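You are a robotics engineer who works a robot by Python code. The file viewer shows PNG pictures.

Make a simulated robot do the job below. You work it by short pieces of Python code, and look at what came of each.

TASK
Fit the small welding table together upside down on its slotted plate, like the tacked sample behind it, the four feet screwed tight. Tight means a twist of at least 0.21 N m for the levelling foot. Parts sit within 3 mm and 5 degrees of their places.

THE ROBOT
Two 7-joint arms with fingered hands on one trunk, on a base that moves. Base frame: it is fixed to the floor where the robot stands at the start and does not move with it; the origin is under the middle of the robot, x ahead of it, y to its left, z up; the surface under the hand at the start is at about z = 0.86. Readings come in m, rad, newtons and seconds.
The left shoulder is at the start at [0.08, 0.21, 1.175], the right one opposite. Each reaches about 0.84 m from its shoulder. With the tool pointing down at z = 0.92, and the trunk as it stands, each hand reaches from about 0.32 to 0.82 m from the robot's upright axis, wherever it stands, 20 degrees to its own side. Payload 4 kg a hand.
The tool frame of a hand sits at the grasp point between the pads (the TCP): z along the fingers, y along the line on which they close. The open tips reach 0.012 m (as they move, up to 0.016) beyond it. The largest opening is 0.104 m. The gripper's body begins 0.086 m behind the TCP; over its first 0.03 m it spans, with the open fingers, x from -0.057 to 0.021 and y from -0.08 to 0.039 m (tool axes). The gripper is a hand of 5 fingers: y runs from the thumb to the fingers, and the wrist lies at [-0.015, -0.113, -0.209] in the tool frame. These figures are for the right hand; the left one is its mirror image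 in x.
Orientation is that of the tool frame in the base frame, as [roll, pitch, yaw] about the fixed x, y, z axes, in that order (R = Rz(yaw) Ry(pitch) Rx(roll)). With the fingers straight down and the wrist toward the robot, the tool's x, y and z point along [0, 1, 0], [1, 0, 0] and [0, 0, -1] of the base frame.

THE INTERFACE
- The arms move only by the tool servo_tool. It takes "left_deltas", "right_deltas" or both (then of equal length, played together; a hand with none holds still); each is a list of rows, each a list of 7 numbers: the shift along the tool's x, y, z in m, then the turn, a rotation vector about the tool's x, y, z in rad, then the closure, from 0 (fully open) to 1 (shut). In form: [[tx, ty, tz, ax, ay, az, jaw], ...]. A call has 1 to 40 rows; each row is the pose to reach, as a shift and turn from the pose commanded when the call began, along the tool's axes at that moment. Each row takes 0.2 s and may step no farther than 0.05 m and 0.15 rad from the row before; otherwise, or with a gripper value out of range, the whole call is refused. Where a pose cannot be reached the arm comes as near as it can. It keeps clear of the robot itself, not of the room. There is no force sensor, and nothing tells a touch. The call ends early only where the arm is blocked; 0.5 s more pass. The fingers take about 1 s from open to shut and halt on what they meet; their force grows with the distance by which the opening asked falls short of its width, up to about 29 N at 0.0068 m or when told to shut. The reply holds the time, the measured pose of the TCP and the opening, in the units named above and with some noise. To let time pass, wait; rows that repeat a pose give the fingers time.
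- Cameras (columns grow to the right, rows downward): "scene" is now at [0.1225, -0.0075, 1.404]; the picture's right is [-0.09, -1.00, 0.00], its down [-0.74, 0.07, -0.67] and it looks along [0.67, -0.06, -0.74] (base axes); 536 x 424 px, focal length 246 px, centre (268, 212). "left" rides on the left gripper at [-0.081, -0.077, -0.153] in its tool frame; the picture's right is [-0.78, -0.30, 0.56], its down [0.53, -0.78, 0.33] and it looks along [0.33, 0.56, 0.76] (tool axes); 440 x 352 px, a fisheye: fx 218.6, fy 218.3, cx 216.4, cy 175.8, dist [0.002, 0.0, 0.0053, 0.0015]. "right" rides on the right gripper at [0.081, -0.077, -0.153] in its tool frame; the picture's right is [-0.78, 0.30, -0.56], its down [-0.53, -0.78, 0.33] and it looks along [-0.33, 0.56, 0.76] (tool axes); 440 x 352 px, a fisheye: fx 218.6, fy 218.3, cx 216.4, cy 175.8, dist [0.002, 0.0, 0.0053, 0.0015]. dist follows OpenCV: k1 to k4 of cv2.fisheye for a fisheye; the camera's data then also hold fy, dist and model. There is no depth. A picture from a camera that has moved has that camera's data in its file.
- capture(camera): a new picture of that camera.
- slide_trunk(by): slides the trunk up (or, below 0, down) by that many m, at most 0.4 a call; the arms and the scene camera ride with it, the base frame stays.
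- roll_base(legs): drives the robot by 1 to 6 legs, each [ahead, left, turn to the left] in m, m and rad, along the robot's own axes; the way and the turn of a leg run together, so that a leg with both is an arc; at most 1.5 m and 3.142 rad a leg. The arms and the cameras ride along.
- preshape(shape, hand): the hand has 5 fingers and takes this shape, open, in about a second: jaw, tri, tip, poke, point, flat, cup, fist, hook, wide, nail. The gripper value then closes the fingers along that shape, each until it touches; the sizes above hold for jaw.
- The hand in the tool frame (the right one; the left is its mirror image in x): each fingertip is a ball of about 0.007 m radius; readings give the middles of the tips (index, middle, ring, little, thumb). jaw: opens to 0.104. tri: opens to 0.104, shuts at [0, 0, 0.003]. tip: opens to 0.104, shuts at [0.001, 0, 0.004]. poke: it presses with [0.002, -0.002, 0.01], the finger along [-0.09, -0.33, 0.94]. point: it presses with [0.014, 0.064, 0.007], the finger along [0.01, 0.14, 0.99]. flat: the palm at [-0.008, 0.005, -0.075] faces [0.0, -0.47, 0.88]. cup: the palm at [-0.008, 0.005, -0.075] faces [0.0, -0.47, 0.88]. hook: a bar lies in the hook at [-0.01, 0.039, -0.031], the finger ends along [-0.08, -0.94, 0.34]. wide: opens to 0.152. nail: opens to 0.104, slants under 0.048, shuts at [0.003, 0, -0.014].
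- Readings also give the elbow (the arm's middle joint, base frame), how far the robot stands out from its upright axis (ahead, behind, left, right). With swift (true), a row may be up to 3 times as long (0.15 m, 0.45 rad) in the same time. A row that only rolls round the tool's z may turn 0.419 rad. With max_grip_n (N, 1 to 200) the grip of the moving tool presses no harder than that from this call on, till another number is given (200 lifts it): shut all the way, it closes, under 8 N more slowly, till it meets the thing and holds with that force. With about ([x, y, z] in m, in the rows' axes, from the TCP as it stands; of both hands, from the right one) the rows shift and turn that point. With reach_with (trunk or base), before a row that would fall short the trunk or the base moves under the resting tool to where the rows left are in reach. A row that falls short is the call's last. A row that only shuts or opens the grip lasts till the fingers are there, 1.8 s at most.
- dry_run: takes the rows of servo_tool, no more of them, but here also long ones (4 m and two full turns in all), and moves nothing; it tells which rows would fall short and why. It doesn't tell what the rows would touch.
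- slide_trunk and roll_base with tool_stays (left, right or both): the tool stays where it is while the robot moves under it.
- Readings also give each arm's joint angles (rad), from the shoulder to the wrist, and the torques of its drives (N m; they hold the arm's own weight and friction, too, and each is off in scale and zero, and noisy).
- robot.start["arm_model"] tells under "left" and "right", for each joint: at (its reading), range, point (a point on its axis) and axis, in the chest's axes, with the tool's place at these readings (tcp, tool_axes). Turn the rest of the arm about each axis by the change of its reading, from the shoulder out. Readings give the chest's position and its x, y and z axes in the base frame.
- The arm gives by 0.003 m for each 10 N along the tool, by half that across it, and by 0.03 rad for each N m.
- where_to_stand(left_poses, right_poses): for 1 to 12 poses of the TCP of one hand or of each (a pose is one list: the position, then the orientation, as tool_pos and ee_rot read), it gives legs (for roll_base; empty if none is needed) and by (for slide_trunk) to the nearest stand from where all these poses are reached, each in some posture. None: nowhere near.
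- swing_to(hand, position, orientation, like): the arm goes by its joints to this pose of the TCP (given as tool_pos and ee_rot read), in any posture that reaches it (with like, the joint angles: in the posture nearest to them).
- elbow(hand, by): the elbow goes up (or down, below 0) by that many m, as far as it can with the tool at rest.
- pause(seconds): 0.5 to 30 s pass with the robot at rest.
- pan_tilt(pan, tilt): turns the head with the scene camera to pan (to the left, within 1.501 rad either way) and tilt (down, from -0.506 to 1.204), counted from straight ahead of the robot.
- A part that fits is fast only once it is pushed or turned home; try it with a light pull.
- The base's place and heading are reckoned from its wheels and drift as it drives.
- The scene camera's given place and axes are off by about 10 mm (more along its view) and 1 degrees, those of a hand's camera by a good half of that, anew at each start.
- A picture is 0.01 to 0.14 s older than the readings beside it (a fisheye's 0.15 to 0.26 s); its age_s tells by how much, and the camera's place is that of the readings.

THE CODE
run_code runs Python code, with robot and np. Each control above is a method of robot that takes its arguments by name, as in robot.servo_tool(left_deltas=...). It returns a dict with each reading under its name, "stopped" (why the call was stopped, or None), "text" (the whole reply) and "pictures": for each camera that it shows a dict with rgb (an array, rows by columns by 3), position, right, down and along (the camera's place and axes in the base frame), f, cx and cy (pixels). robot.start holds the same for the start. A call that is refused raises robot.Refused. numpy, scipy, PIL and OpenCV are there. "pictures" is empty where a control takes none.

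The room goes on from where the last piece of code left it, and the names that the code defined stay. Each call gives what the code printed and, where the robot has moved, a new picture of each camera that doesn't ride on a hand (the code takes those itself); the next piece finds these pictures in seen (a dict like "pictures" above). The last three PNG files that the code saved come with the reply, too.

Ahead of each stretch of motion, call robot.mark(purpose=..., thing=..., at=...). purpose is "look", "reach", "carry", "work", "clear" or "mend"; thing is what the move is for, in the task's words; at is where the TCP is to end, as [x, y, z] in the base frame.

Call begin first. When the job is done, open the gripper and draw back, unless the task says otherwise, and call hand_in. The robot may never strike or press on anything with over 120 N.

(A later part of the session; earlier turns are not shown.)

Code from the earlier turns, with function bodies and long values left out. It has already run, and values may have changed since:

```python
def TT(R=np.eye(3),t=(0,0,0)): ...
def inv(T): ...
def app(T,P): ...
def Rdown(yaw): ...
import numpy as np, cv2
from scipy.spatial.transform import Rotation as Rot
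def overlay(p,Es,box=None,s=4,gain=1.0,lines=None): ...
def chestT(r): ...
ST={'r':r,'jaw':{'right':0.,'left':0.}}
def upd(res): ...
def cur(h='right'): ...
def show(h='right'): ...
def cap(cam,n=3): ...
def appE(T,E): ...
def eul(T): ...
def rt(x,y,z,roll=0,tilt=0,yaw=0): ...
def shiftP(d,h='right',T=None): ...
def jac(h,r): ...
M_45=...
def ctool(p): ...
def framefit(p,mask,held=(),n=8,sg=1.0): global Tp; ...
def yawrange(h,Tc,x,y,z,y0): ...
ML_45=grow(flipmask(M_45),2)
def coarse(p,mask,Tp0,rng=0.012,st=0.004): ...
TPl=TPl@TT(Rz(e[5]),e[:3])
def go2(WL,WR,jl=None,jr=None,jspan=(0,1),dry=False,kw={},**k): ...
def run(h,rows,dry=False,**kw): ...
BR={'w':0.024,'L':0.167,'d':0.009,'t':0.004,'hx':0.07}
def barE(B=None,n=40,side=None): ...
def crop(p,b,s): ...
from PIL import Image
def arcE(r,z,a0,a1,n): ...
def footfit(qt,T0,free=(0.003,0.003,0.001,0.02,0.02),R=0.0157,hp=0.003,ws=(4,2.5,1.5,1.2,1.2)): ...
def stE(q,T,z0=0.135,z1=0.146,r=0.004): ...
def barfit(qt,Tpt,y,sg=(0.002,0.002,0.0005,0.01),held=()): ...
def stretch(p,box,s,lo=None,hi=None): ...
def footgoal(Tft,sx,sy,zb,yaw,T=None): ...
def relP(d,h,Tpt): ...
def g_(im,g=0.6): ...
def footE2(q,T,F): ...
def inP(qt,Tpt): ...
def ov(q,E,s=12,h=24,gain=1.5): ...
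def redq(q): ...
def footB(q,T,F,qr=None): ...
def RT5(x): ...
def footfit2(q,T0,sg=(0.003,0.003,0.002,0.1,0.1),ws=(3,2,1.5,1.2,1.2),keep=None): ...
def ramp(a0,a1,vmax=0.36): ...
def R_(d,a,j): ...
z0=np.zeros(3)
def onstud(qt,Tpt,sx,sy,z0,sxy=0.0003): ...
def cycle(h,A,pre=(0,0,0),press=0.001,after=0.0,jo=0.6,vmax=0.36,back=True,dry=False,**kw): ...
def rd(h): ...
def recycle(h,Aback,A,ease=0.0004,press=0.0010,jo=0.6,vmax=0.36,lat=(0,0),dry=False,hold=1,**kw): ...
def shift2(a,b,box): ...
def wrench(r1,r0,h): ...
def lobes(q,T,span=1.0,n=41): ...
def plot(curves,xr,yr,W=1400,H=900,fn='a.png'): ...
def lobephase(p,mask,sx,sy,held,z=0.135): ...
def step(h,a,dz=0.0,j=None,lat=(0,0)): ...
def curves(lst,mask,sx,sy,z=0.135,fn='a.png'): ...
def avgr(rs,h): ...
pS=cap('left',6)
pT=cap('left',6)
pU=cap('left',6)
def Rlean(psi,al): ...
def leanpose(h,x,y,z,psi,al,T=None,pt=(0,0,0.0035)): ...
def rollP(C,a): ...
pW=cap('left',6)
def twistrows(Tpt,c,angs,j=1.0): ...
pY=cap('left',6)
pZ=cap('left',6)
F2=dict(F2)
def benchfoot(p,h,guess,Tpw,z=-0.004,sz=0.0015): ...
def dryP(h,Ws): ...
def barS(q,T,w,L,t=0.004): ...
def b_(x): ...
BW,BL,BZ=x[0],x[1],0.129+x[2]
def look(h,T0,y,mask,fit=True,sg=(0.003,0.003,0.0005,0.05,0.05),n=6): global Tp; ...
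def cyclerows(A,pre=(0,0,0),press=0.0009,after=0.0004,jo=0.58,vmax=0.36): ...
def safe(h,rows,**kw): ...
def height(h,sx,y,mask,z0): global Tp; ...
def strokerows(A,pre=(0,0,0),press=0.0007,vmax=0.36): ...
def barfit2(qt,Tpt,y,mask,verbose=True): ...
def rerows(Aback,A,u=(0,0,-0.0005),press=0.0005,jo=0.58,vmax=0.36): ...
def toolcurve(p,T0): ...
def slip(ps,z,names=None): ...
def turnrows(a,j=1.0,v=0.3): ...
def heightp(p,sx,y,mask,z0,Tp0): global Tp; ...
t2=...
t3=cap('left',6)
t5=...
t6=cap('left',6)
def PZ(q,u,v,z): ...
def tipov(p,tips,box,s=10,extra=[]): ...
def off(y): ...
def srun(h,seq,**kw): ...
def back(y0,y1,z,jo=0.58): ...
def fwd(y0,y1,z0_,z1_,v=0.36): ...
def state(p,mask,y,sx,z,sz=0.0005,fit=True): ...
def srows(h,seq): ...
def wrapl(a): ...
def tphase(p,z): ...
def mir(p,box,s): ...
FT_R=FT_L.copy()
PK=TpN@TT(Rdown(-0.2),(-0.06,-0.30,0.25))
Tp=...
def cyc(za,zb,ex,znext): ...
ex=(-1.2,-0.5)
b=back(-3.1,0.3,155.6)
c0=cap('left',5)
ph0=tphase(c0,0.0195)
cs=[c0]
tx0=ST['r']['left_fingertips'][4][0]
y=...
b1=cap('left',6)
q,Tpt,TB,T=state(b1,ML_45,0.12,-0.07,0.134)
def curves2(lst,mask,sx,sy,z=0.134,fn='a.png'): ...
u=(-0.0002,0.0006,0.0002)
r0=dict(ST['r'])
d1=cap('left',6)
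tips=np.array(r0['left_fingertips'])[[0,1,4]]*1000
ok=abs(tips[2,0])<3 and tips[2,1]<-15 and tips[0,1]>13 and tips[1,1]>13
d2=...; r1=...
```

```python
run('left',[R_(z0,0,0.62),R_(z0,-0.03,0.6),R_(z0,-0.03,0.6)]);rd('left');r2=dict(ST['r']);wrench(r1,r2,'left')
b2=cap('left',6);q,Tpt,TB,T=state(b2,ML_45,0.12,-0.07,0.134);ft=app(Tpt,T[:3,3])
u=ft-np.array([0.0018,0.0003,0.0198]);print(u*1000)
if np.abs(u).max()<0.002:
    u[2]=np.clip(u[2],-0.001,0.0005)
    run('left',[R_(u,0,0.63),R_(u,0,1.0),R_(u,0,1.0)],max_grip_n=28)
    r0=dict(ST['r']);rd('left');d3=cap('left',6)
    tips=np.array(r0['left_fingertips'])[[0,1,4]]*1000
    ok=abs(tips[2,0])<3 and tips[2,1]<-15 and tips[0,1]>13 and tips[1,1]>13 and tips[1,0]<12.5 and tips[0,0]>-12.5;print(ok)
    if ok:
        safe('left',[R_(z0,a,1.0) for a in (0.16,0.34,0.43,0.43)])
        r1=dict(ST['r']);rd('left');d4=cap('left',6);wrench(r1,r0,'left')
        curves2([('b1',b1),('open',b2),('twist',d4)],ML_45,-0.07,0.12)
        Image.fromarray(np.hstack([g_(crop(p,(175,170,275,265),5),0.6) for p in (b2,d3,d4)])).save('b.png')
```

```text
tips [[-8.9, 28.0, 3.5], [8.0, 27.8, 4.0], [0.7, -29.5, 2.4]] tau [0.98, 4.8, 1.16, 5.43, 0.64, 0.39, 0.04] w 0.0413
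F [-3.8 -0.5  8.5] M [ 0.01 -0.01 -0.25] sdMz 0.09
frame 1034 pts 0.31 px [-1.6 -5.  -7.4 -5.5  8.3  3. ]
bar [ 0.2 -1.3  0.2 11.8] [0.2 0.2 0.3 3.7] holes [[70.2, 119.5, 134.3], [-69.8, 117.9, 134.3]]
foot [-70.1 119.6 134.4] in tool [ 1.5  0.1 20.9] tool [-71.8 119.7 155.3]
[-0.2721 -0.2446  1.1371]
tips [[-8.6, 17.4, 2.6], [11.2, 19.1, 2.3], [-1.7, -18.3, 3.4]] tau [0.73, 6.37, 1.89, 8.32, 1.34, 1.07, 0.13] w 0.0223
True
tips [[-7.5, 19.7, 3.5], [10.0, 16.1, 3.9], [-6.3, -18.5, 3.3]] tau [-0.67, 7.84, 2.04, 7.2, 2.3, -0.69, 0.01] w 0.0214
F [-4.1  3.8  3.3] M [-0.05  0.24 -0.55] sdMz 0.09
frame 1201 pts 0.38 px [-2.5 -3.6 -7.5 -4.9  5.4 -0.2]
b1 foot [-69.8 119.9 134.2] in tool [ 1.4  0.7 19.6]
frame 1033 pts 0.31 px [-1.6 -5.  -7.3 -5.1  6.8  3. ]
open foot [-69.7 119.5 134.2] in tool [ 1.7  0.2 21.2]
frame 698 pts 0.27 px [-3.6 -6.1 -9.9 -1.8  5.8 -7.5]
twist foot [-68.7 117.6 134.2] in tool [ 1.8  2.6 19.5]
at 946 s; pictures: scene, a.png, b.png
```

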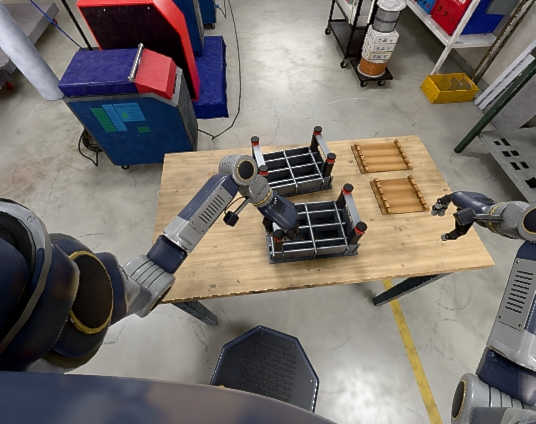

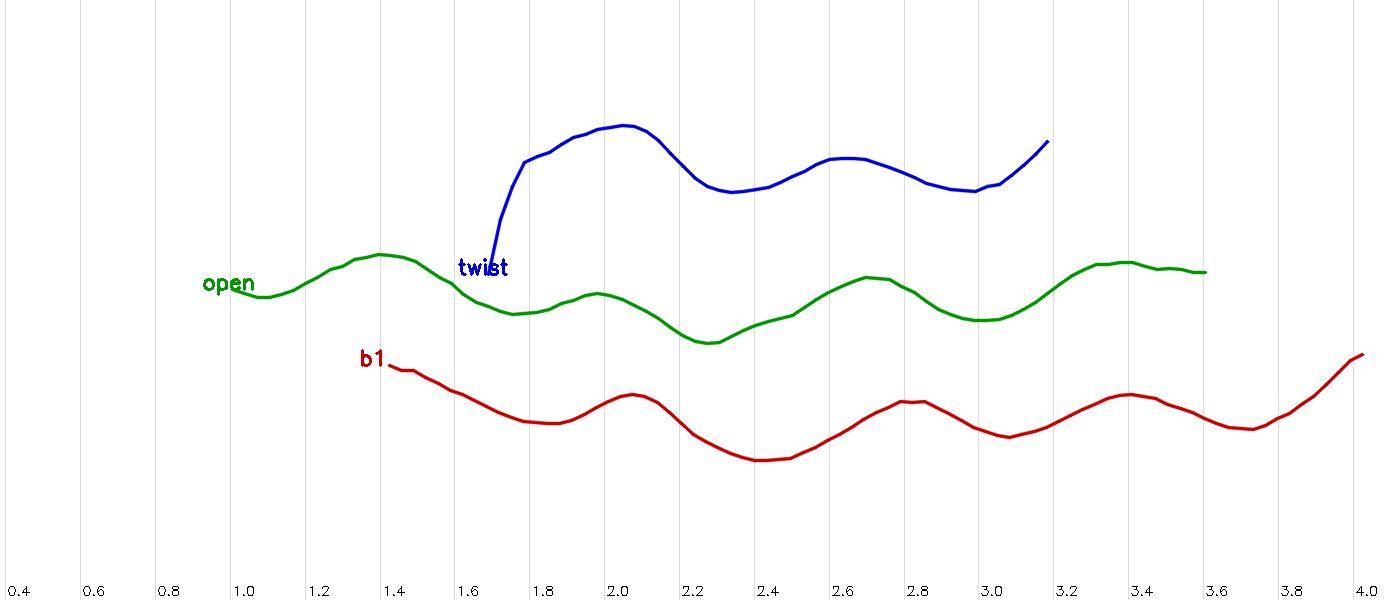

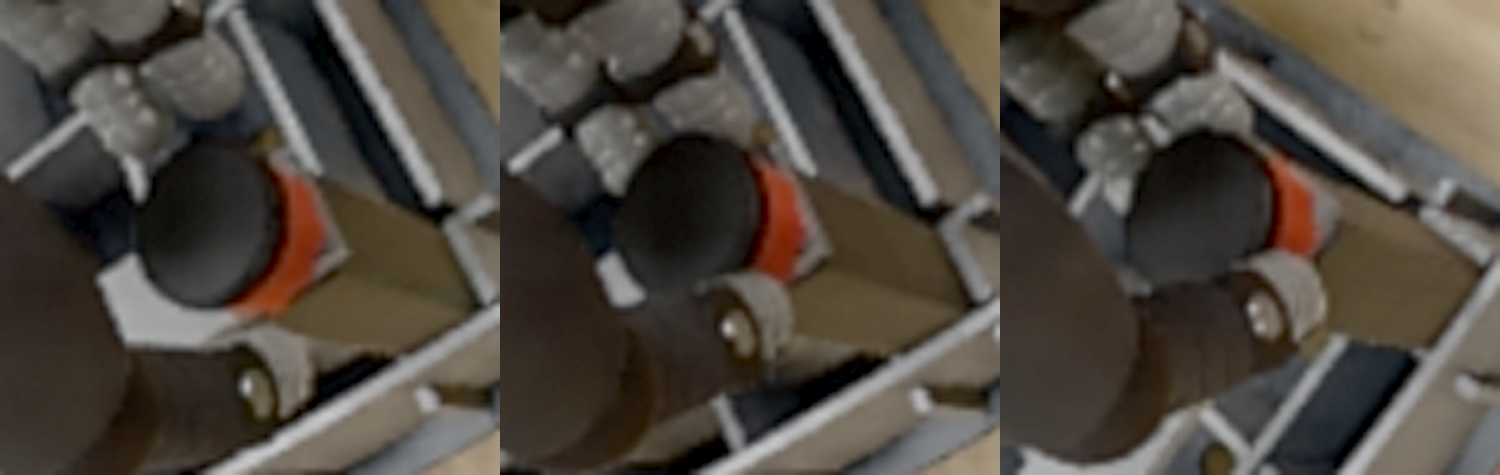

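```python
robot.mark(purpose='clear',thing='levelling foot',at=[float(x) for x in shiftP((0,0,0.02),'left')[:3,3]])
run('left',[R_(z0,0,0.55),R_((0,0,-0.003),0,0.55),R_((0,0,-0.008),0,0.55),R_((0,0,-0.009),0,0.55)]);rd('left');r3=dict(ST['r']);wrench(r1,r3,'left')
b3=cap('left',6);q,Tpt,TB,T=state(b3,ML_45,0.12,-0.07,0.134)
curves2([('b1',b1),('b2',b2),('after',b3)],ML_45,-0.07,0.12)
Image.fromarray(g_(overlay(q,[appE(TB,barE(dict(BR,w=BW,L=BL))),footE2(q,T,F2)],(180,175,280,270),8,1.0),0.6)).save('b.png')
```

```text
tips [[-7.8, 30.1, 4.0], [8.2, 30.5, 4.2], [-1.0, -31.1, 2.3]] tau [1.08, 7.4, 2.11, 5.5, 0.79, 0.19, 0.1] w 0.0477
F [-3.9  0.3  7.5] M [ 0.    0.06 -0.42] sdMz 0.09
frame 749 pts 0.26 px [ -2.8  -4.7 -10.6   0.2   6.3  -1.8]
bar [-0.5 -0.6  0.4 10. ] [0.2 0.2 0.4 5.1] holes [[69.5, 120.1, 134.5], [-70.5, 118.7, 134.5]]
foot [-69.8 119.7 134.4] in tool [ 2.   0.7 30.3] tool [-71.5 121.2 164.7]
frame 1200 pts 0.39 px [-2.5 -3.5 -7.4 -3.1  4.6 -0.1]
b1 foot [-69.7 120.1 134.2] in tool [ 1.3  0.7 19.4]
frame 1039 pts 0.31 px [-1.6 -5.  -7.2 -4.9  6.8  3.1]
b2 foot [-69.7 119.5 134.2] in tool [ 1.7  0.2 21.1]
frame 746 pts 0.25 px [ -2.7  -4.7 -10.5  -1.    5.8  -0.3]
after foot [-69.7 119.2 134.2] in tool [ 2.2  1.  30.5]
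at 949 s; pictures: scene, a.png, b.png
```

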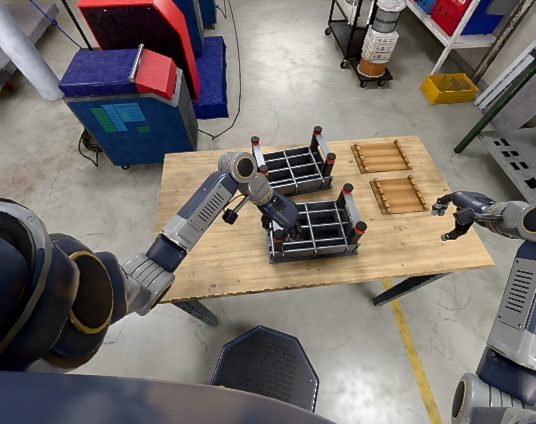

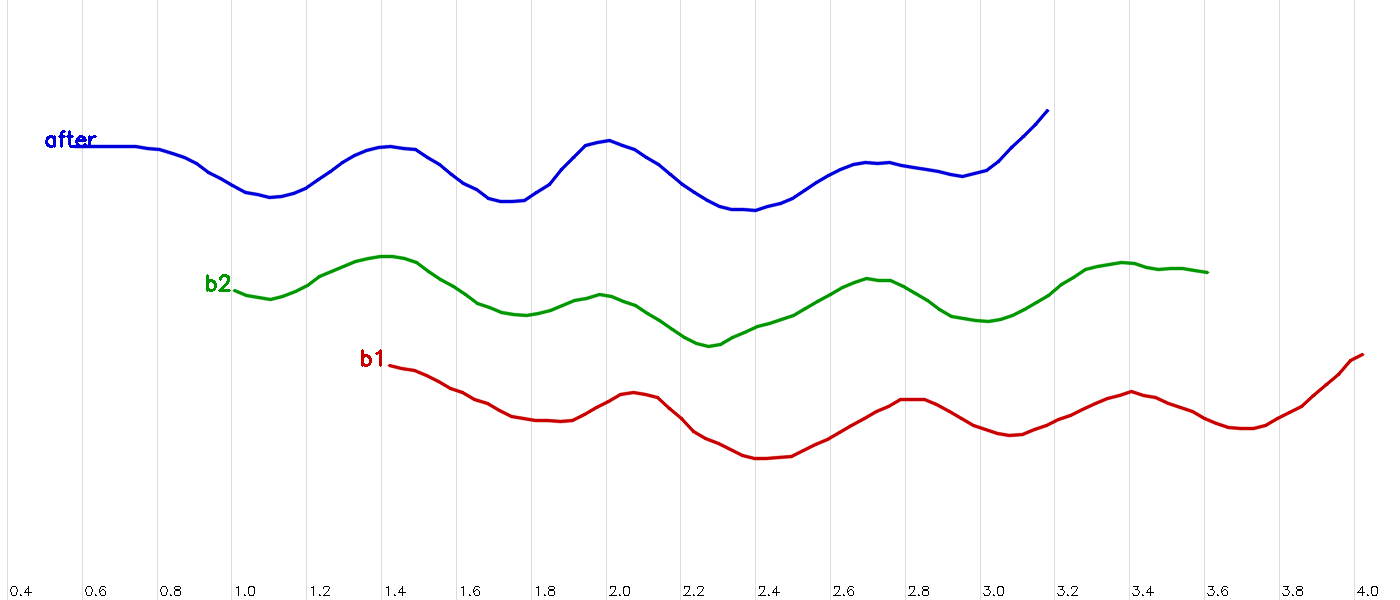

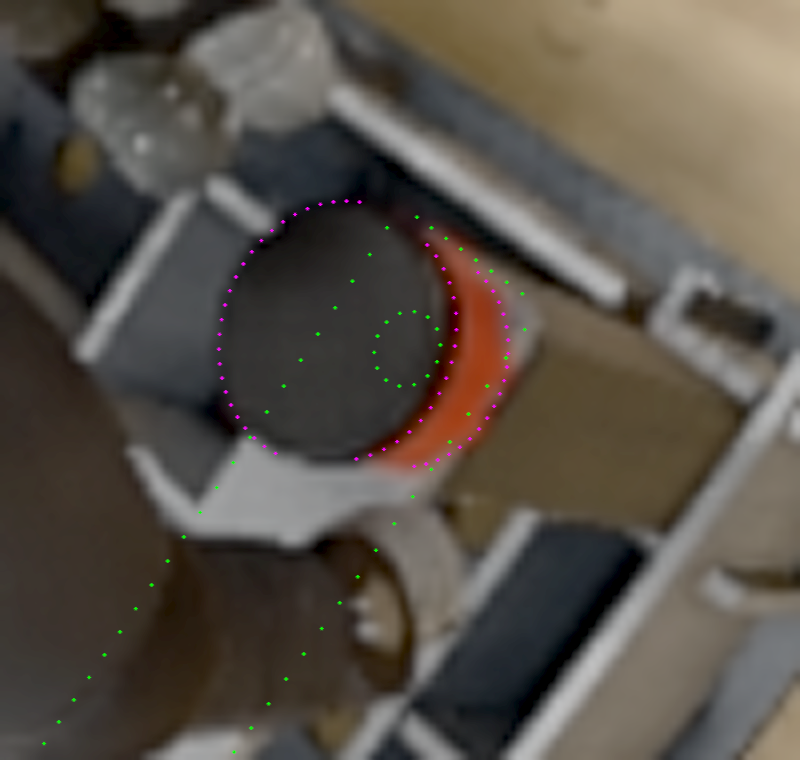

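```python
L=[]
for n,p_ in list(globals().items()):
    if isinstance(p_,dict) and 'rgb' in p_ and p_.get('cam')=='left':
        try:
            T=inv(TPl)@ctool(p_);x=T[:3,3]*1000
            if abs(x[0]-70)<60 and abs(x[1]-120)<70 and x[2]>120: L.append((n,x.round(0).tolist(),round(float(np.arctan2(T[1,1],T[0,1])),2),round(float(T[2,2]),2),{k:p_[k] for k in p_ if k in('t','time','taken')}))
        except Exception as e: pass
for l in L: print(l)
print(b3.keys())
```

```text
('pR', [67.0, 118.0, 145.0], -2.76, -1.0, {})
('pf5', [71.0, 118.0, 183.0], 0.7, -1.0, {})
('pf6', [72.0, 120.0, 155.0], 0.7, -1.0, {})
('pf7', [69.0, 121.0, 155.0], 0.7, -1.0, {})
('pf8', [70.0, 120.0, 154.0], 0.7, -1.0, {})
('pf9', [70.0, 117.0, 153.0], -0.5, -1.0, {})
('pf10', [67.0, 117.0, 153.0], -0.5, -1.0, {})
('pf11', [67.0, 117.0, 146.0], -1.7, -1.0, {})
('pf12', [68.0, 116.0, 146.0], -2.9, -1.0, {})
('pf13', [69.0, 116.0, 145.0], 0.75, -1.0, {})
('pf14', [69.0, 118.0, 145.0], 0.75, -1.0, {})
('pf15', [69.0, 118.0, 143.0], 0.75, -1.0, {})
('pf16', [67.0, 119.0, 143.0], 2.88, -1.0, {})
('pf17', [68.0, 118.0, 143.0], 2.88, -1.0, {})
('pf18', [63.0, 114.0, 142.0], 2.88, -1.0, {})
('pf19', [67.0, 118.0, 142.0], -1.3, -1.0, {})
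('pB', [67.0, 118.0, 141.0], -1.52, -1.0, {})
('pC', [66.0, 119.0, 140.0], -2.02, -1.0, {})
('pD', [68.0, 117.0, 140.0], -2.19, -1.0, {})
('pF', [71.0, 115.0, 140.0], -2.44, -1.0, {})
('pG', [67.0, 118.0, 141.0], -2.45, -1.0, {})
('pP', [68.0, 119.0, 146.0], -2.2, -1.0, {})
('pQ', [68.0, 119.0, 147.0], -2.74, -1.0, {})
('pS', [68.0, 120.0, 148.0], -2.45, -1.0, {})
('pT', [69.0, 120.0, 147.0], -2.87, -1.0, {})
('pU', [69.0, 121.0, 147.0], -2.87, -1.0, {})
('pV', [70.0, 120.0, 181.0], -0.3, -0.62, {})
('pW', [72.0, 119.0, 144.0], -0.28, -0.62, {})
('pX', [71.0, 118.0, 142.0], -0.28, -0.62, {})
('pY', [71.0, 118.0, 142.0], -0.58, -0.62, {})
('pZ', [70.0, 118.0, 144.0], -0.59, -0.62, {})
dict_keys(['position', 'right', 'down', 'along', 'f', 'cx', 'cy', 'fy', 'dist', 'model', 'age_s', 'rgb', 'r', 'cam', 'mask'])
at 949 s; pictures: none, as the robot has not moved
```

```python
TpNow=Tp.copy()
Tp=TPl@rt(-0.001,-0.002,-0.007);Tp=coarse(pU,ML_45,Tp,0.004,0.004)
curves2([('pS',pS),('pT',pT),('pU',pU)],ML_45,0.07,0.12,fn='a.png')
Tp=coarse(pZ,ML_45,Tp,0.004,0.004)
curves2([('pW',pW),('pZ',pZ)],ML_45,0.07,0.12,fn='b.png')
Tp=TpNow.copy()
pn=cap('left',4);Image.fromarray(pn['rgb'].astype(np.uint8)).resize((880,704)).save('c.png')
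```

```text
coarse 727 168 0.3
frame 889 pts 0.29 px [-2.5 -1.7 -6.8  2.8  2.1  2.6]
pS foot [ 70.8 120.4 134.1] in tool [ 1.4  1.  20.6]
frame 723 pts 0.31 px [-2.6 -1.1 -8.7  4.   1.4 -7.5]
pT foot [ 70.4 121.2 134.1] in tool [ 0.2  0.7 21.3]
frame 734 pts 0.27 px [-2.1 -1.  -8.7  6.1  2.8  1.2]
pU foot [ 70.5 119.6 134.1] in tool [ 2.7  1.1 20.7]
coarse 1894 428 0.31
frame 1468 pts 0.22 px [  2.1  -5.2  -9.  -10.1 -15.   13.3]
pW foot [ 70.  119.4 134.3] in tool [13.1 -2.6 14.1]
frame 1529 pts 0.24 px [  0.9  -4.8  -5.9 -13.5 -16.7  12.1]
pZ foot [ 70.4 119.7 134. ] in tool [11.5 -2.2 11.8]
at 949 s; pictures: a.png, b.png, c.png
```

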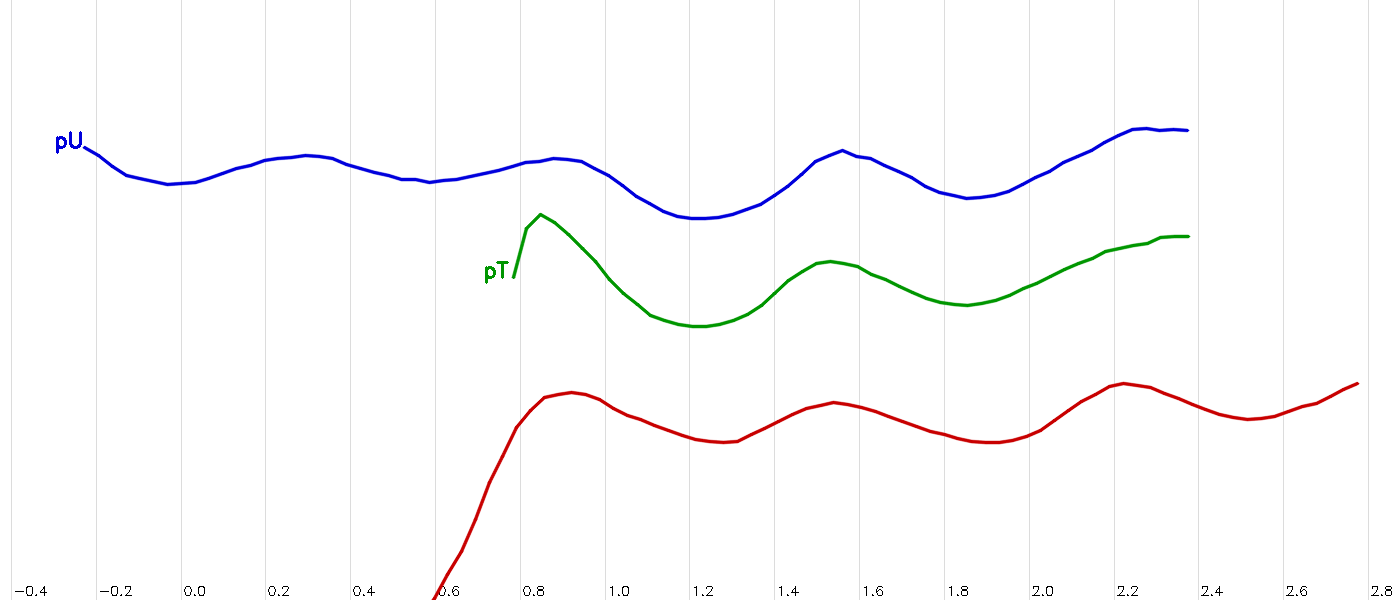

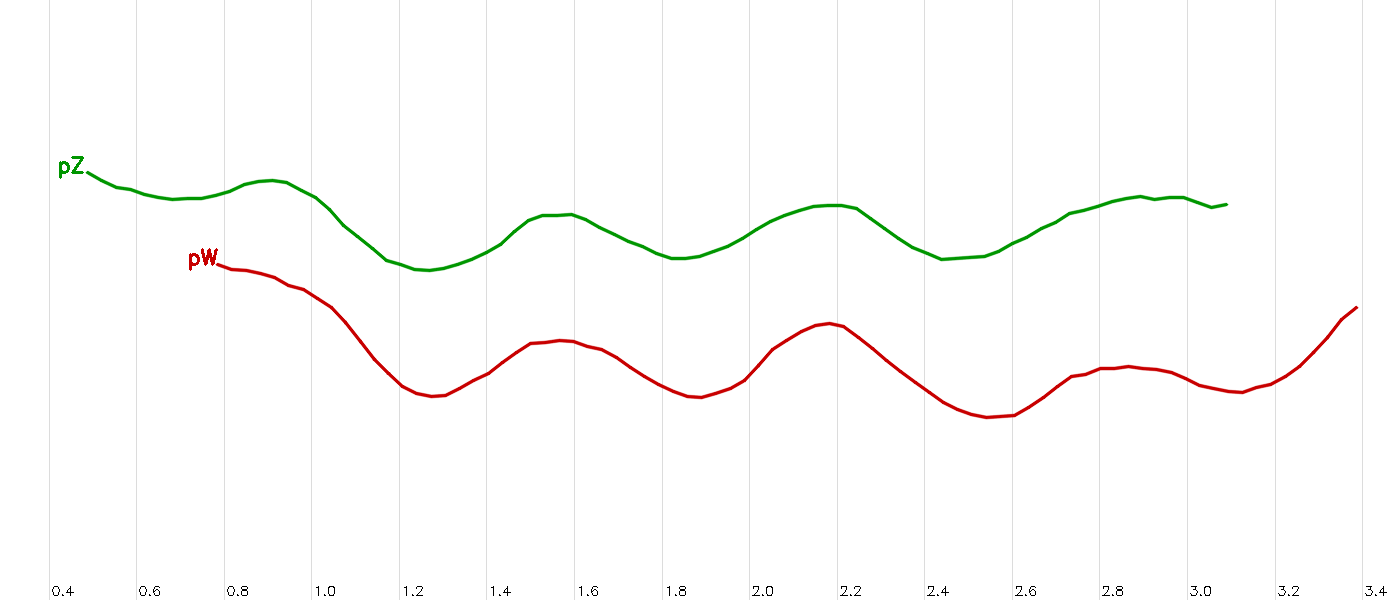

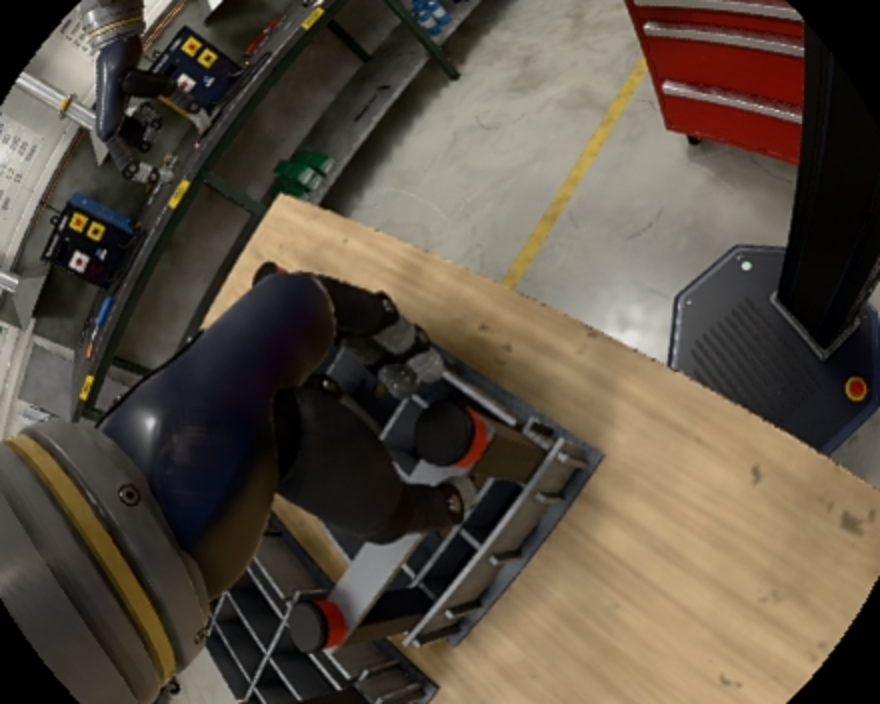

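```python
pn=cap('left',10)
curves2([('now',pn)],ML_45,0.07,0.12,fn='a.png')
qt,Tpt,_=framefit(pn,ML_45);qt['mask']=None;q=inP(qt,Tpt)
T,s=footfit2(q,rt(0.07,0.12,0.134),sg=(0.004,0.004,0.0005,0.02,0.02),ws=(5,3,2,1.5,1.2))
Image.fromarray(g_(overlay(q,[footE2(q,T,F2)],(130,280,195,345),12,1.0),0.6)).save('b.png')
Tc=chestT(ST['r']);print(yawrange('right',Tc,0.07,-0.12,0.15,0.0))
```

```text
frame 745 pts 0.25 px [ -2.7  -4.6 -10.7   1.    5.7  -0.5]
now foot [ 70.9 119.  134.1] in tool [127.1 -63.6  31.6]
frame 746 pts 0.26 px [ -2.7  -4.5 -10.8   2.2   5.6  -0.4]
[-1.4, 0.8]
at 949 s; pictures: a.png, b.png
```

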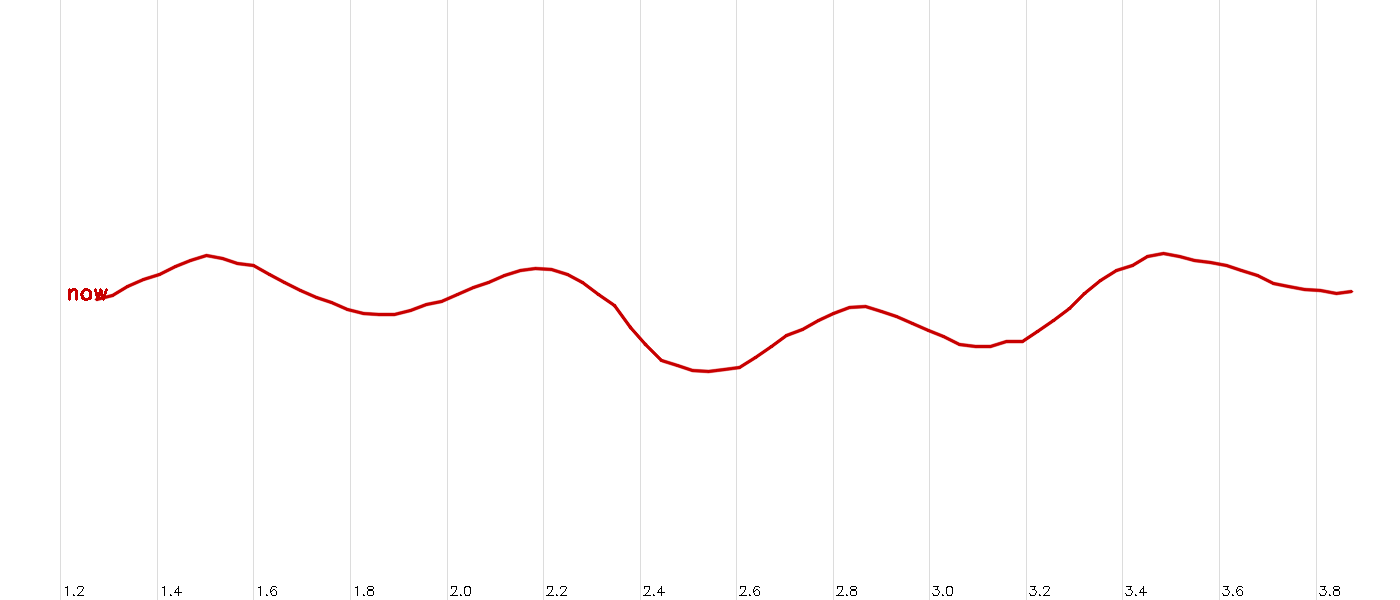

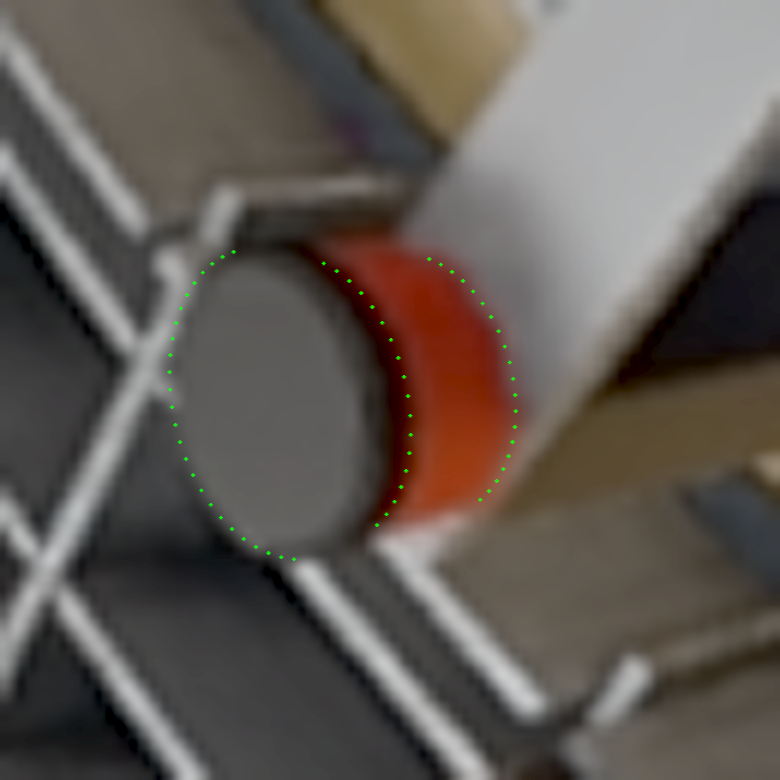

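```python
TpR=TPl@rt(0.001,0.001,0.0015,0.004,-0.002,0)
G=footgoal(FT_R,0.07,-0.12,0.134+0.022,0.0,TpR)
WR=[TpR@TT(Rdown(-0.05),(0.04,-0.16,0.225)),TT(t=(0,0,0.025))@G,G]
WL=[shiftP((0,0,0.05),'left'),TpNow@TT(Rdown(-1.3),(-0.09,0.26,0.25))]
t=go2(WL,WR,0.5,0.55,dry=True,rad=0.025);print(t[:200])
robot.mark(purpose='reach',thing='levelling foot',at=[float(x) for x in footgoal(FT_R,0.07,-0.12,0.134,0.0,TpR)[:3,3]])
if t.startswith('every') or 'fall short' not in t:
    res=go2(WL,WR,0.5,0.55,rad=0.025);print(res['stopped']);show('left');show('right')
    p=cap('right',6);Tp=coarse(p,M_45,TpR,0.008,0.004)
    q,Tpt,TB,T=state(p,M_45,-0.12,0.07,0.134);e0=p
    Image.fromarray(g_(overlay(q,[appE(TB,barE(dict(BR,w=BW,L=BL))),footE2(q,T,F2)],(153,175,253,270),8,1.0),0.6)).save('b.png')
    curves2([('right',e0)],M_45,0.07,-0.12)
```

```text
every row is in reach
left fingertips at the last pose, as now bent (base frame): [[0.892, -0.42, 1.105], [0.875, -0.42, 1.105], [0.862, -0.46, 1.164], [0.852, -0.463, 1.171], [0.89, -0.481, 1.106]]
r
None
left P: [-90.  255.3 238.7] rpy [ -0.17  -0.09 -74.84] open 51.0 q [ 1.1  -0.02 -0.67  2.14  0.66 -1.88 -1.06] tau [0.6 3.6 0.3 4.6 0.7 0.3 0.1] elbow [-0.35  0.36  0.27] t 951.8
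right P: [  69.6 -122.9  171. ] rpy [ 0.17 -0.32 -0.18] open 47.3 q [ 0.3   0.75 -0.85  1.09  0.51 -0.98  0.06] tau [ 0.8 12.2  1.1  6.7 -0.2  0.8  0.1] elbow [-0.35 -0.16  0.35] t 951.8
coarse 1666 394 0.34
frame 1149 pts 0.19 px [ 2.   1.1  0.3 -0.4 -2.4  0.9]
bar [ 0.2 -1.4 -0.4 10.9] [0.4 0.2 0.4 2.6] holes [[70.2, -120.7, 133.7], [-69.8, -122.2, 133.7]]
foot [  70.1 -120.4  134.8] in tool [ 3.2  1.9 35.8] tool [  68.1 -123.7  170.6]
frame 1150 pts 0.19 px [ 2.   1.1  0.4 -0.5 -0.9  0.9]
right foot [  70.1 -120.8  134.4] in tool [ 2.8  2.2 36.2]
at 952 s; pictures: scene, b.png, a.png
```

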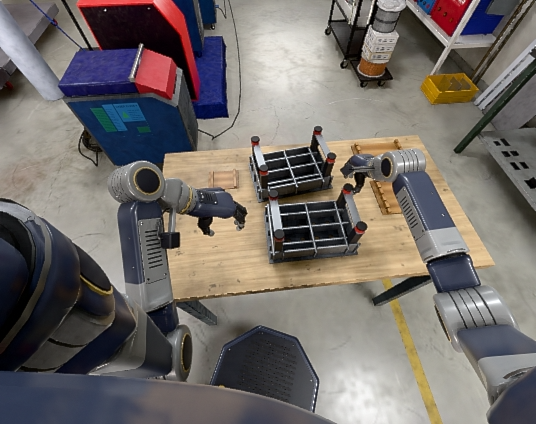

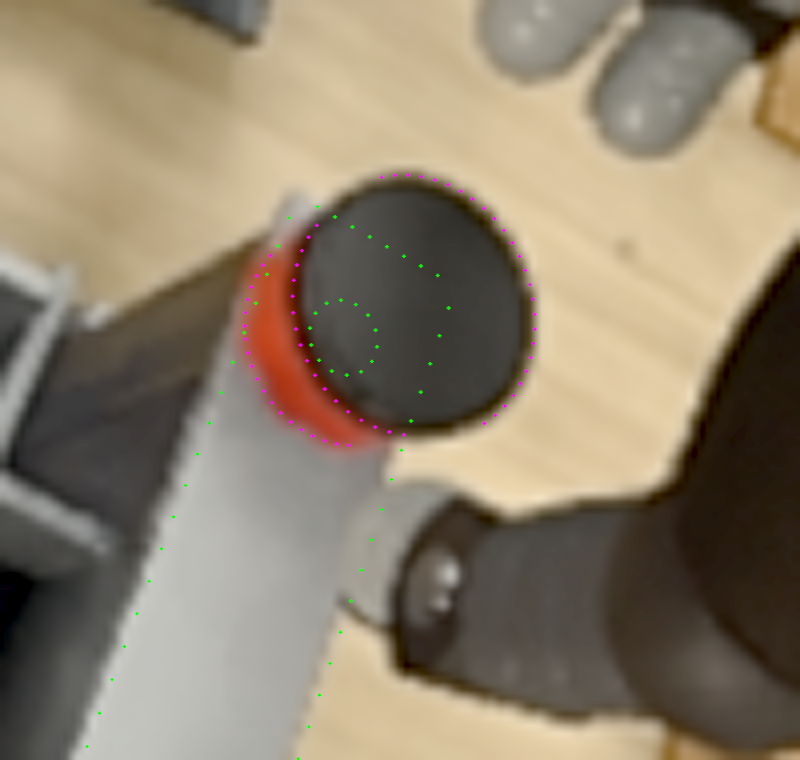

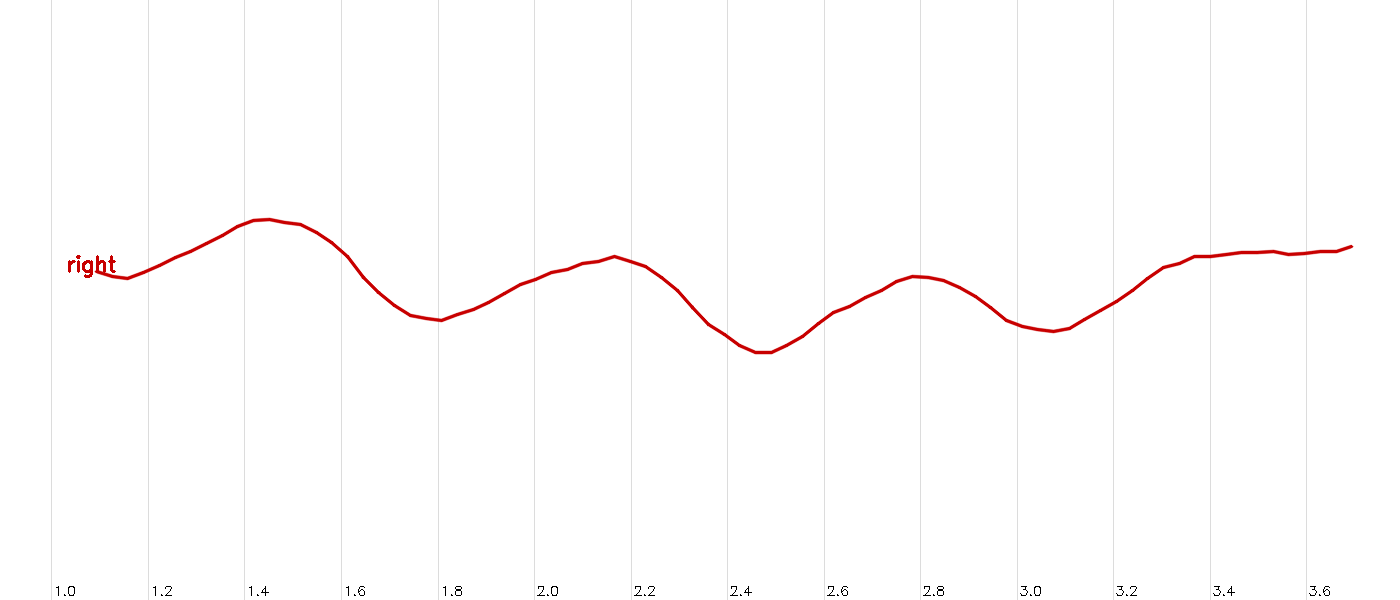

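```python
u=np.array([-0.0002,0.0018,0.0215])
run('right',[R_(u*np.array([a,a,b]),0,j) for a,b,j in ((0.5,0.15,0.55),(1,0.5,0.56),(1,0.85,0.58),(1,0.99,0.6),(1,1,0.6))]);rd('right');r2=dict(ST['r'])
e1=cap('right',6);q,Tpt,TB,T=state(e1,M_45,-0.12,0.07,0.134);ft=app(Tpt,T[:3,3])
u=ft-np.array([0.0032,-0.0002,0.0132]);print(u*1000)
if np.abs(u).max()<0.0025:
    robot.mark(purpose='work',thing='levelling foot',at=[float(x) for x in cur('right')[:3,3]])
    run('right',[R_(u,0,0.63),R_(u,0,1.0),R_(u,0,1.0)],max_grip_n=28)
    r0=dict(ST['r']);rd('right');e2=cap('right',6)
    tips=np.array(r0['right_fingertips'])[[0,1,4]]*1000
    ok=abs(tips[2,0])<3 and tips[2,1]<-15 and tips[0,1]>13 and tips[1,1]>13;print(ok)
    if ok:
        safe('right',[R_(z0,a,1.0) for a in (0.16,0.33,0.45,0.45)])
        r1=dict(ST['r']);rd('right');e3=cap('right',6);wrench(r1,r0,'right');wrench(r1,r2,'right')
        curves2([('open',e1),('grip',e2),('twist',e3)],M_45,0.07,-0.12)
        Image.fromarray(np.hstack([g_(crop(p,(160,170,260,265),5),0.7) for p in (e1,e2,e3)])).save('b.png')
```

```text
tips [[8.3, 27.3, 3.7], [-9.2, 28.1, 4.5], [0.4, -29.1, 2.9]] tau [0.93, 12.43, 0.75, 6.58, -0.05, 0.97, 0.02] w 0.0416
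frame 1152 pts 0.19 px [ 1.9  1.3  1.2  0.9 -0.4  2.7]
bar [ 0.2 -1.8 -0.2  6.7] [0.4 0.2 0.4 2.2] holes [[70.2, -121.3, 133.9], [-69.8, -122.2, 133.9]]
foot [  69.4 -120.4  135. ] in tool [ 4.  -0.3 14.9] tool [  69.6 -124.5  149.8]
[ 0.8476 -0.1335  1.6864]
tips [[8.9, 18.4, 3.7], [-9.8, 19.3, 3.3], [-0.5, -19.2, 3.0]] tau [0.81, 12.78, 0.48, 6.32, -0.28, 0.97, 0.02] w 0.0241
True
tips [[11.7, 16.9, 4.9], [-8.5, 21.4, 4.1], [-6.5, -17.9, 2.3]] tau [1.48, 12.2, 0.67, 5.84, -0.97, -0.04, 0.06] w 0.0206
F [-4.2 -1.4  1.7] M [-0.19  0.01 -0.35] sdMz 0.09
F [-3.5 -1.8  1.2] M [-0.27  0.02 -0.4 ] sdMz 0.09
frame 1152 pts 0.18 px [ 1.9  1.3  1.2  1.5 -0.2  2.7]
open foot [  69.9 -120.7  134.4] in tool [ 3.7  0.1 15.5]
frame 1159 pts 0.18 px [1.6 2.  1.1 0.9 0.5 0.5]
grip foot [  69.9 -120.9  134.2] in tool [ 2.5  0.6 13.3]
frame 1035 pts 0.27 px [ 3.7  1.6  3.8  9.5 -5.7  1.9]
twist foot [  70.  -121.2  134.1] in tool [ 1.1  0.4 12.8]
at 956 s; pictures: scene, a.png, b.png
```

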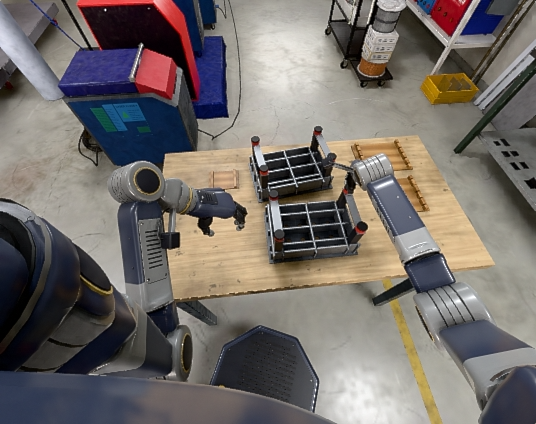

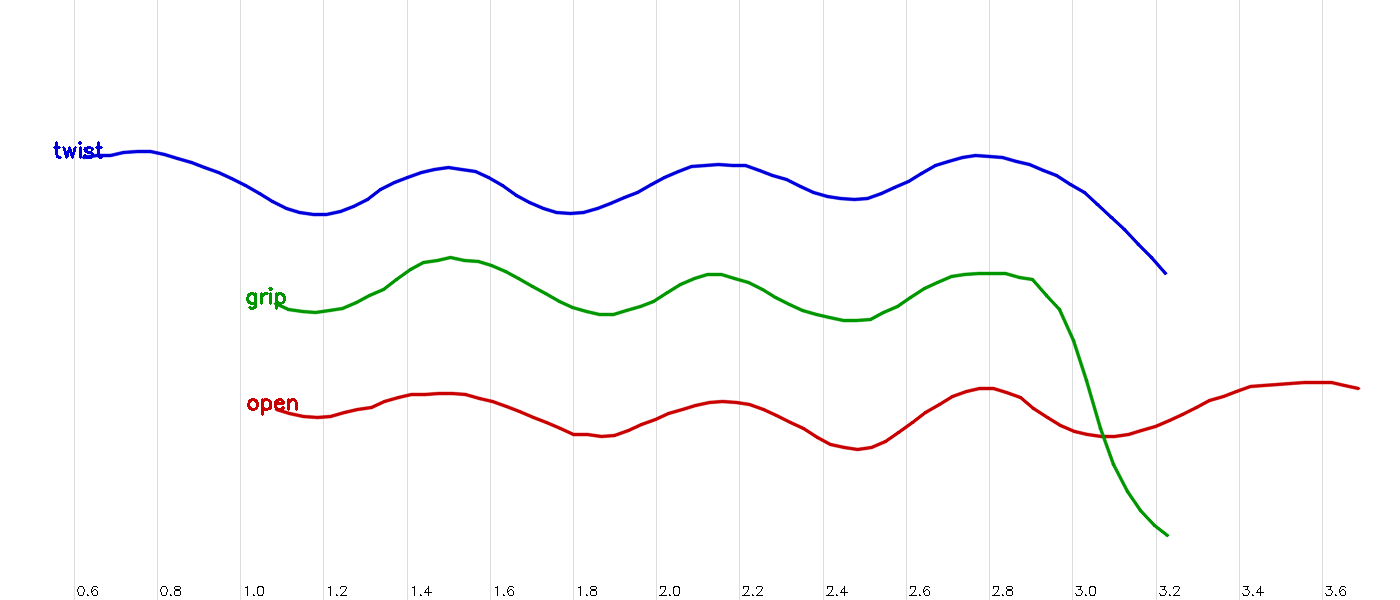

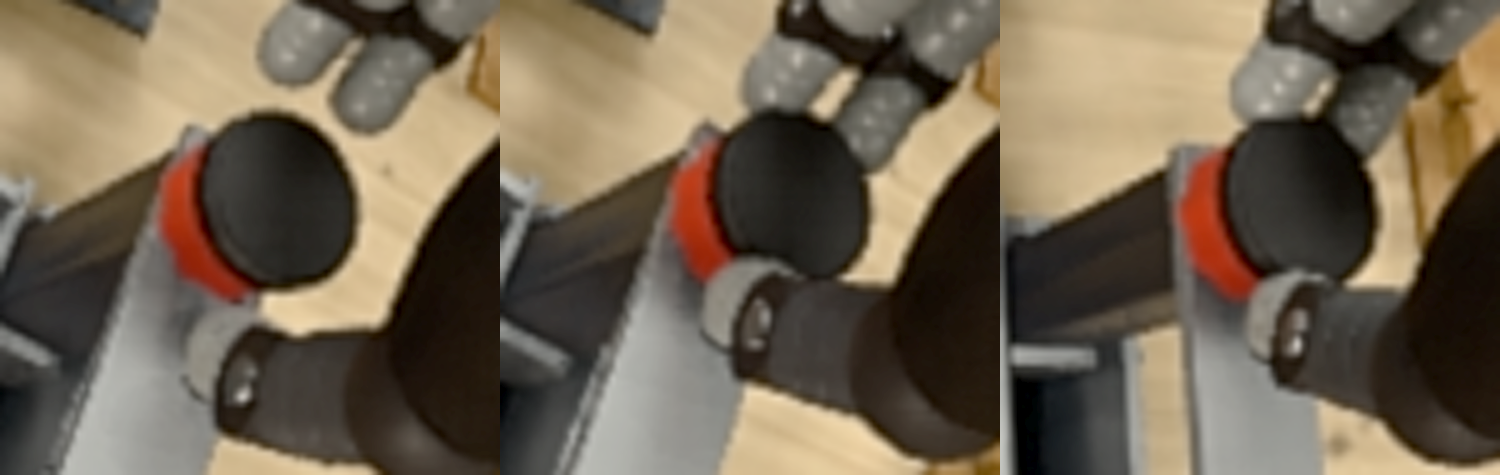

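```python
def taus(h,n):
    o=[]
    for i in range(n):
        r=upd(robot.pause(seconds=0.5));o.append(r[h+'_joint torques']);print(np.round(o[-1],2),(np.array(r[h+'_fingertips'])[[0,1,4],0]*1000).round(1))
    return np.array(o)
TA=taus('right',5);rA=dict(ST['r'])
robot.mark(purpose='clear',thing='levelling foot',at=[float(x) for x in PK[:3,3]])
run('right',[R_(z0,0,0.55)]);print('open')
TB_=taus('right',5);rB=dict(ST['r'])
J=jac('right',rA);R=cur('right')[:3,:3];Jt=np.c_[J[:,:3]@R,J[:,3:]@R];print(Jt.round(3))
d=TA.mean(0)-TB_.mean(0);print('diff',d.round(3))
```

```text
[ 1.59 12.17  0.87  5.85 -0.77 -0.04  0.21] [ 9.7 -8.5 -6.5]
[ 1.58 12.52  1.12  5.63 -0.69  0.03  0.31] [ 9.9 -8.5 -4.6]
[ 0.84 12.65  0.62  5.68 -0.71  0.32  0.35] [ 9.9 -8.7 -3. ]
[ 1.26 12.51  0.44  6.01 -0.77  0.18  0.34] [ 9.9 -9.2 -3. ]
[ 1.36 12.1   1.22  5.97 -0.71  0.18  0.37] [ 9.  -9.2 -3. ]
open
[ 0.   12.1   0.55  6.64 -0.59  0.74 -0.02] [ 8.7 -8.6  0.3]
[ 0.15 12.1   0.27  6.25 -0.6   0.68 -0.07] [ 8.7 -8.6  0.3]
[ 0.08 12.43  0.24  6.46 -0.61  0.76  0.07] [ 8.7 -8.6  0.3]
[ 0.62 12.53  0.22  6.2  -0.56  0.75  0.03] [ 8.7 -8.6  0.3]
[ 0.27 12.53  0.44  6.65 -0.59  0.67  0.03] [ 8.7 -8.6  0.3]
[[ 0.507 -0.248 -0.    -0.003 -0.007  1.   ]
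 [-0.026 -0.42  -0.525  0.998 -0.066  0.003]
 [ 0.111 -0.17  -0.14  -0.045 -0.653  0.756]
 [-0.265  0.002 -0.358  0.642 -0.599 -0.479]
 [-0.152  0.143  0.049 -0.688 -0.725 -0.017]
 [-0.174 -0.125 -0.1    0.675 -0.632 -0.381]
 [-0.037 -0.005 -0.009 -0.12  -0.604  0.788]]
diff [ 1.102  0.052  0.51  -0.612 -0.14  -0.586  0.308]
at 963 s; pictures: scene
```

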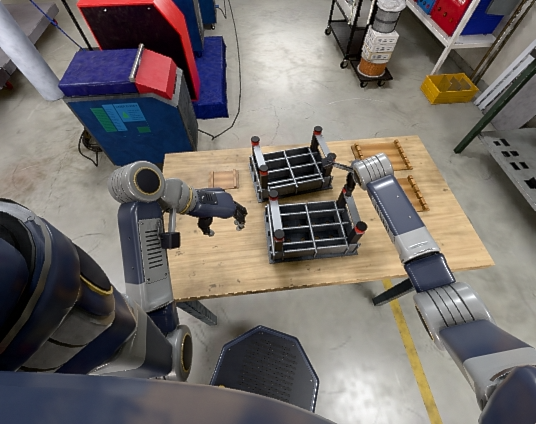

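```python
e4=cap('right',8)
curves2([('open',e1),('twist',e3),('after',e4)],M_45,0.07,-0.12)
def solveM(Jt,d,sm=0.04):
    w=1/np.array([.45,.6,.45,.4,.15,.2,.035]);pr=np.diag([1/15.,1/15.,1/15.,1/sm,1/sm,1/2.])
    A=np.vstack([Jt*w[:,None],pr]);x=np.linalg.lstsq(A,np.r_[d*w,np.zeros(6)],rcond=None)[0];sd=np.sqrt(np.diag(np.linalg.inv(A.T@A)))
    print('F',x[:3].round(1),'M',x[3:].round(2),'sd',sd[5].round(2))
solveM(Jt,TA[2:].mean(0)-TB_.mean(0));solveM(Jt,TA[0]-TB_.mean(0));solveM(Jt,np.array(e3['r']['right_joint torques'])-TB_.mean(0))
def Jtool(h,r):
    J=jac(h,r);R=Rot.from_euler('xyz',r[h+'_ee_rot']).as_matrix();return np.c_[J[:,:3]@R,J[:,3:]@R]
def est(nm,h,pa,pb):
    print(nm,end=' ');solveM(Jtool(h,pa['r']),np.array(pa['r'][h+'_joint torques'])-np.array(pb['r'][h+'_joint torques']))
est('foot1 last','left',pT,pU);est('foot1 lean','left',pY,pZ)
est('foot2 20N','left',t2,t3);est('foot2 27N','left',t5,t6)
est('foot4 22N','left',d2,b2);est('foot4 28N','left',d4,b3)
for n in ('pP','pQ','pR','pS','pT','pU','pW','pX','pY','pZ','t2','t5','d2','d4'):
    r=globals()[n]['r'];print(n,r['time'],r['left_joint torques'],(np.array(r['left_fingertips'])[[0,1,4],:2]*1000).round(1).tolist())
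```

```text
frame 1156 pts 0.18 px [ 1.9  1.3  1.1  4.7 -3.   3. ]
open foot [  70.4 -120.4  134.5] in tool [ 3.6  0.3 15.8]
frame 1046 pts 0.26 px [ 3.7  1.6  4.  11.6 -8.3  2.4]
twist foot [  70.3 -120.9  134.1] in tool [ 1.2  0.3 12.7]
frame 1030 pts 0.26 px [ 3.3  2.2  3.8 18.2 -8.9  1.1]
after foot [  70.4 -119.1  134.2] in tool [ 3.5  0.4 12.8]
F [ 1.3  0.6 -0.3] M [-0.   0.   0.5] sd 0.06
F [ 2.8  1.8 -1.1] M [-0.   -0.    0.39] sd 0.06
F [ 3.2  1.5 -1. ] M [0.   0.   0.21] sd 0.06
foot1 last F [ 2.7 -1.4 -0.1] M [-0.    0.01  0.21] sd 0.06
foot1 lean F [-4.5  2.9 -5. ] M [-0.01  0.   -0.19] sd 0.31
foot2 20N F [ 0.9 -0.   0.1] M [ 0.   -0.    0.25] sd 0.05
foot2 27N F [ 3.2 -0.1 -0.8] M [ 0.01 -0.    0.41] sd 0.06
foot4 22N F [ 3.5 -1.4 -8.4] M [-0.   -0.    0.25] sd 0.05
foot4 28N F [ 3.4 -2.1 -7.6] M [0.   0.   0.39] sd 0.05
pP 614.5 [0.08, 12.28, 5.14, 3.54, 1.03, -0.1, 0.0] [[-8.5, 17.4], [8.6, 18.1], [-1.7, -21.5]]
pQ 615.8 [0.01, 12.59, 3.88, 3.22, 1.03, -1.13, 0.01] [[-10.1, 17.4], [10.4, 17.4], [-4.9, -19.7]]
pR 618.6 [0.74, 13.49, 4.04, 2.34, 0.76, -0.46, 0.11] [[-9.2, 30.8], [9.3, 31.3], [-0.3, -31.9]]
pS 621.3 [0.99, 12.44, 4.63, 2.67, 0.78, -0.32, 0.11] [[-9.0, 18.5], [9.9, 19.4], [0.5, -19.1]]
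pT 622.4 [0.49, 13.27, 3.35, 2.04, 0.47, -1.43, 0.08] [[-8.0, 18.9], [10.0, 15.2], [-7.7, -18.6]]
pU 624.2 [0.74, 13.85, 4.01, 2.05, 0.73, -0.55, 0.13] [[-9.9, 31.4], [9.2, 31.2], [-1.3, -32.4]]
pW 630.8 [0.63, 5.42, 3.09, 6.07, 0.25, 0.43, 0.13] [[-0.4, 29.0], [9.5, -3.8], [1.1, -32.5]]
pX 632.4 [0.53, 5.1, 4.24, 6.4, 0.65, 0.52, 0.1] [[-0.5, 16.9], [8.4, -4.7], [-0.5, -22.0]]
pY 633.7 [1.03, 6.7, 4.59, 8.08, 1.71, -0.47, 0.23] [[-0.5, 15.0], [8.5, -2.7], [-2.1, -22.2]]
pZ 635.2 [0.8, 7.37, 3.83, 5.36, 0.76, 0.02, 0.04] [[-0.5, 33.5], [7.8, -4.6], [0.3, -34.9]]
t2 725.9 [-0.38, 11.57, -1.26, 5.94, 0.81, -0.09, -0.07] [[-8.3, 18.4], [8.5, 16.4], [-5.6, -20.7]]
t5 730.0 [-0.06, 12.66, -1.34, 4.82, 0.99, -1.01, -0.12] [[-9.1, 18.7], [9.6, 16.0], [-7.6, -19.3]]
d2 940.0 [-0.52, 4.51, 0.45, 8.09, 2.12, 0.0, 0.05] [[-7.6, 18.0], [8.9, 17.2], [-6.1, -20.4]]
d4 945.8 [-0.67, 7.84, 2.04, 7.2, 2.3, -0.69, 0.01] [[-7.5, 19.7], [10.0, 16.1], [-6.3, -18.5]]
at 963 s; pictures: a.png
```

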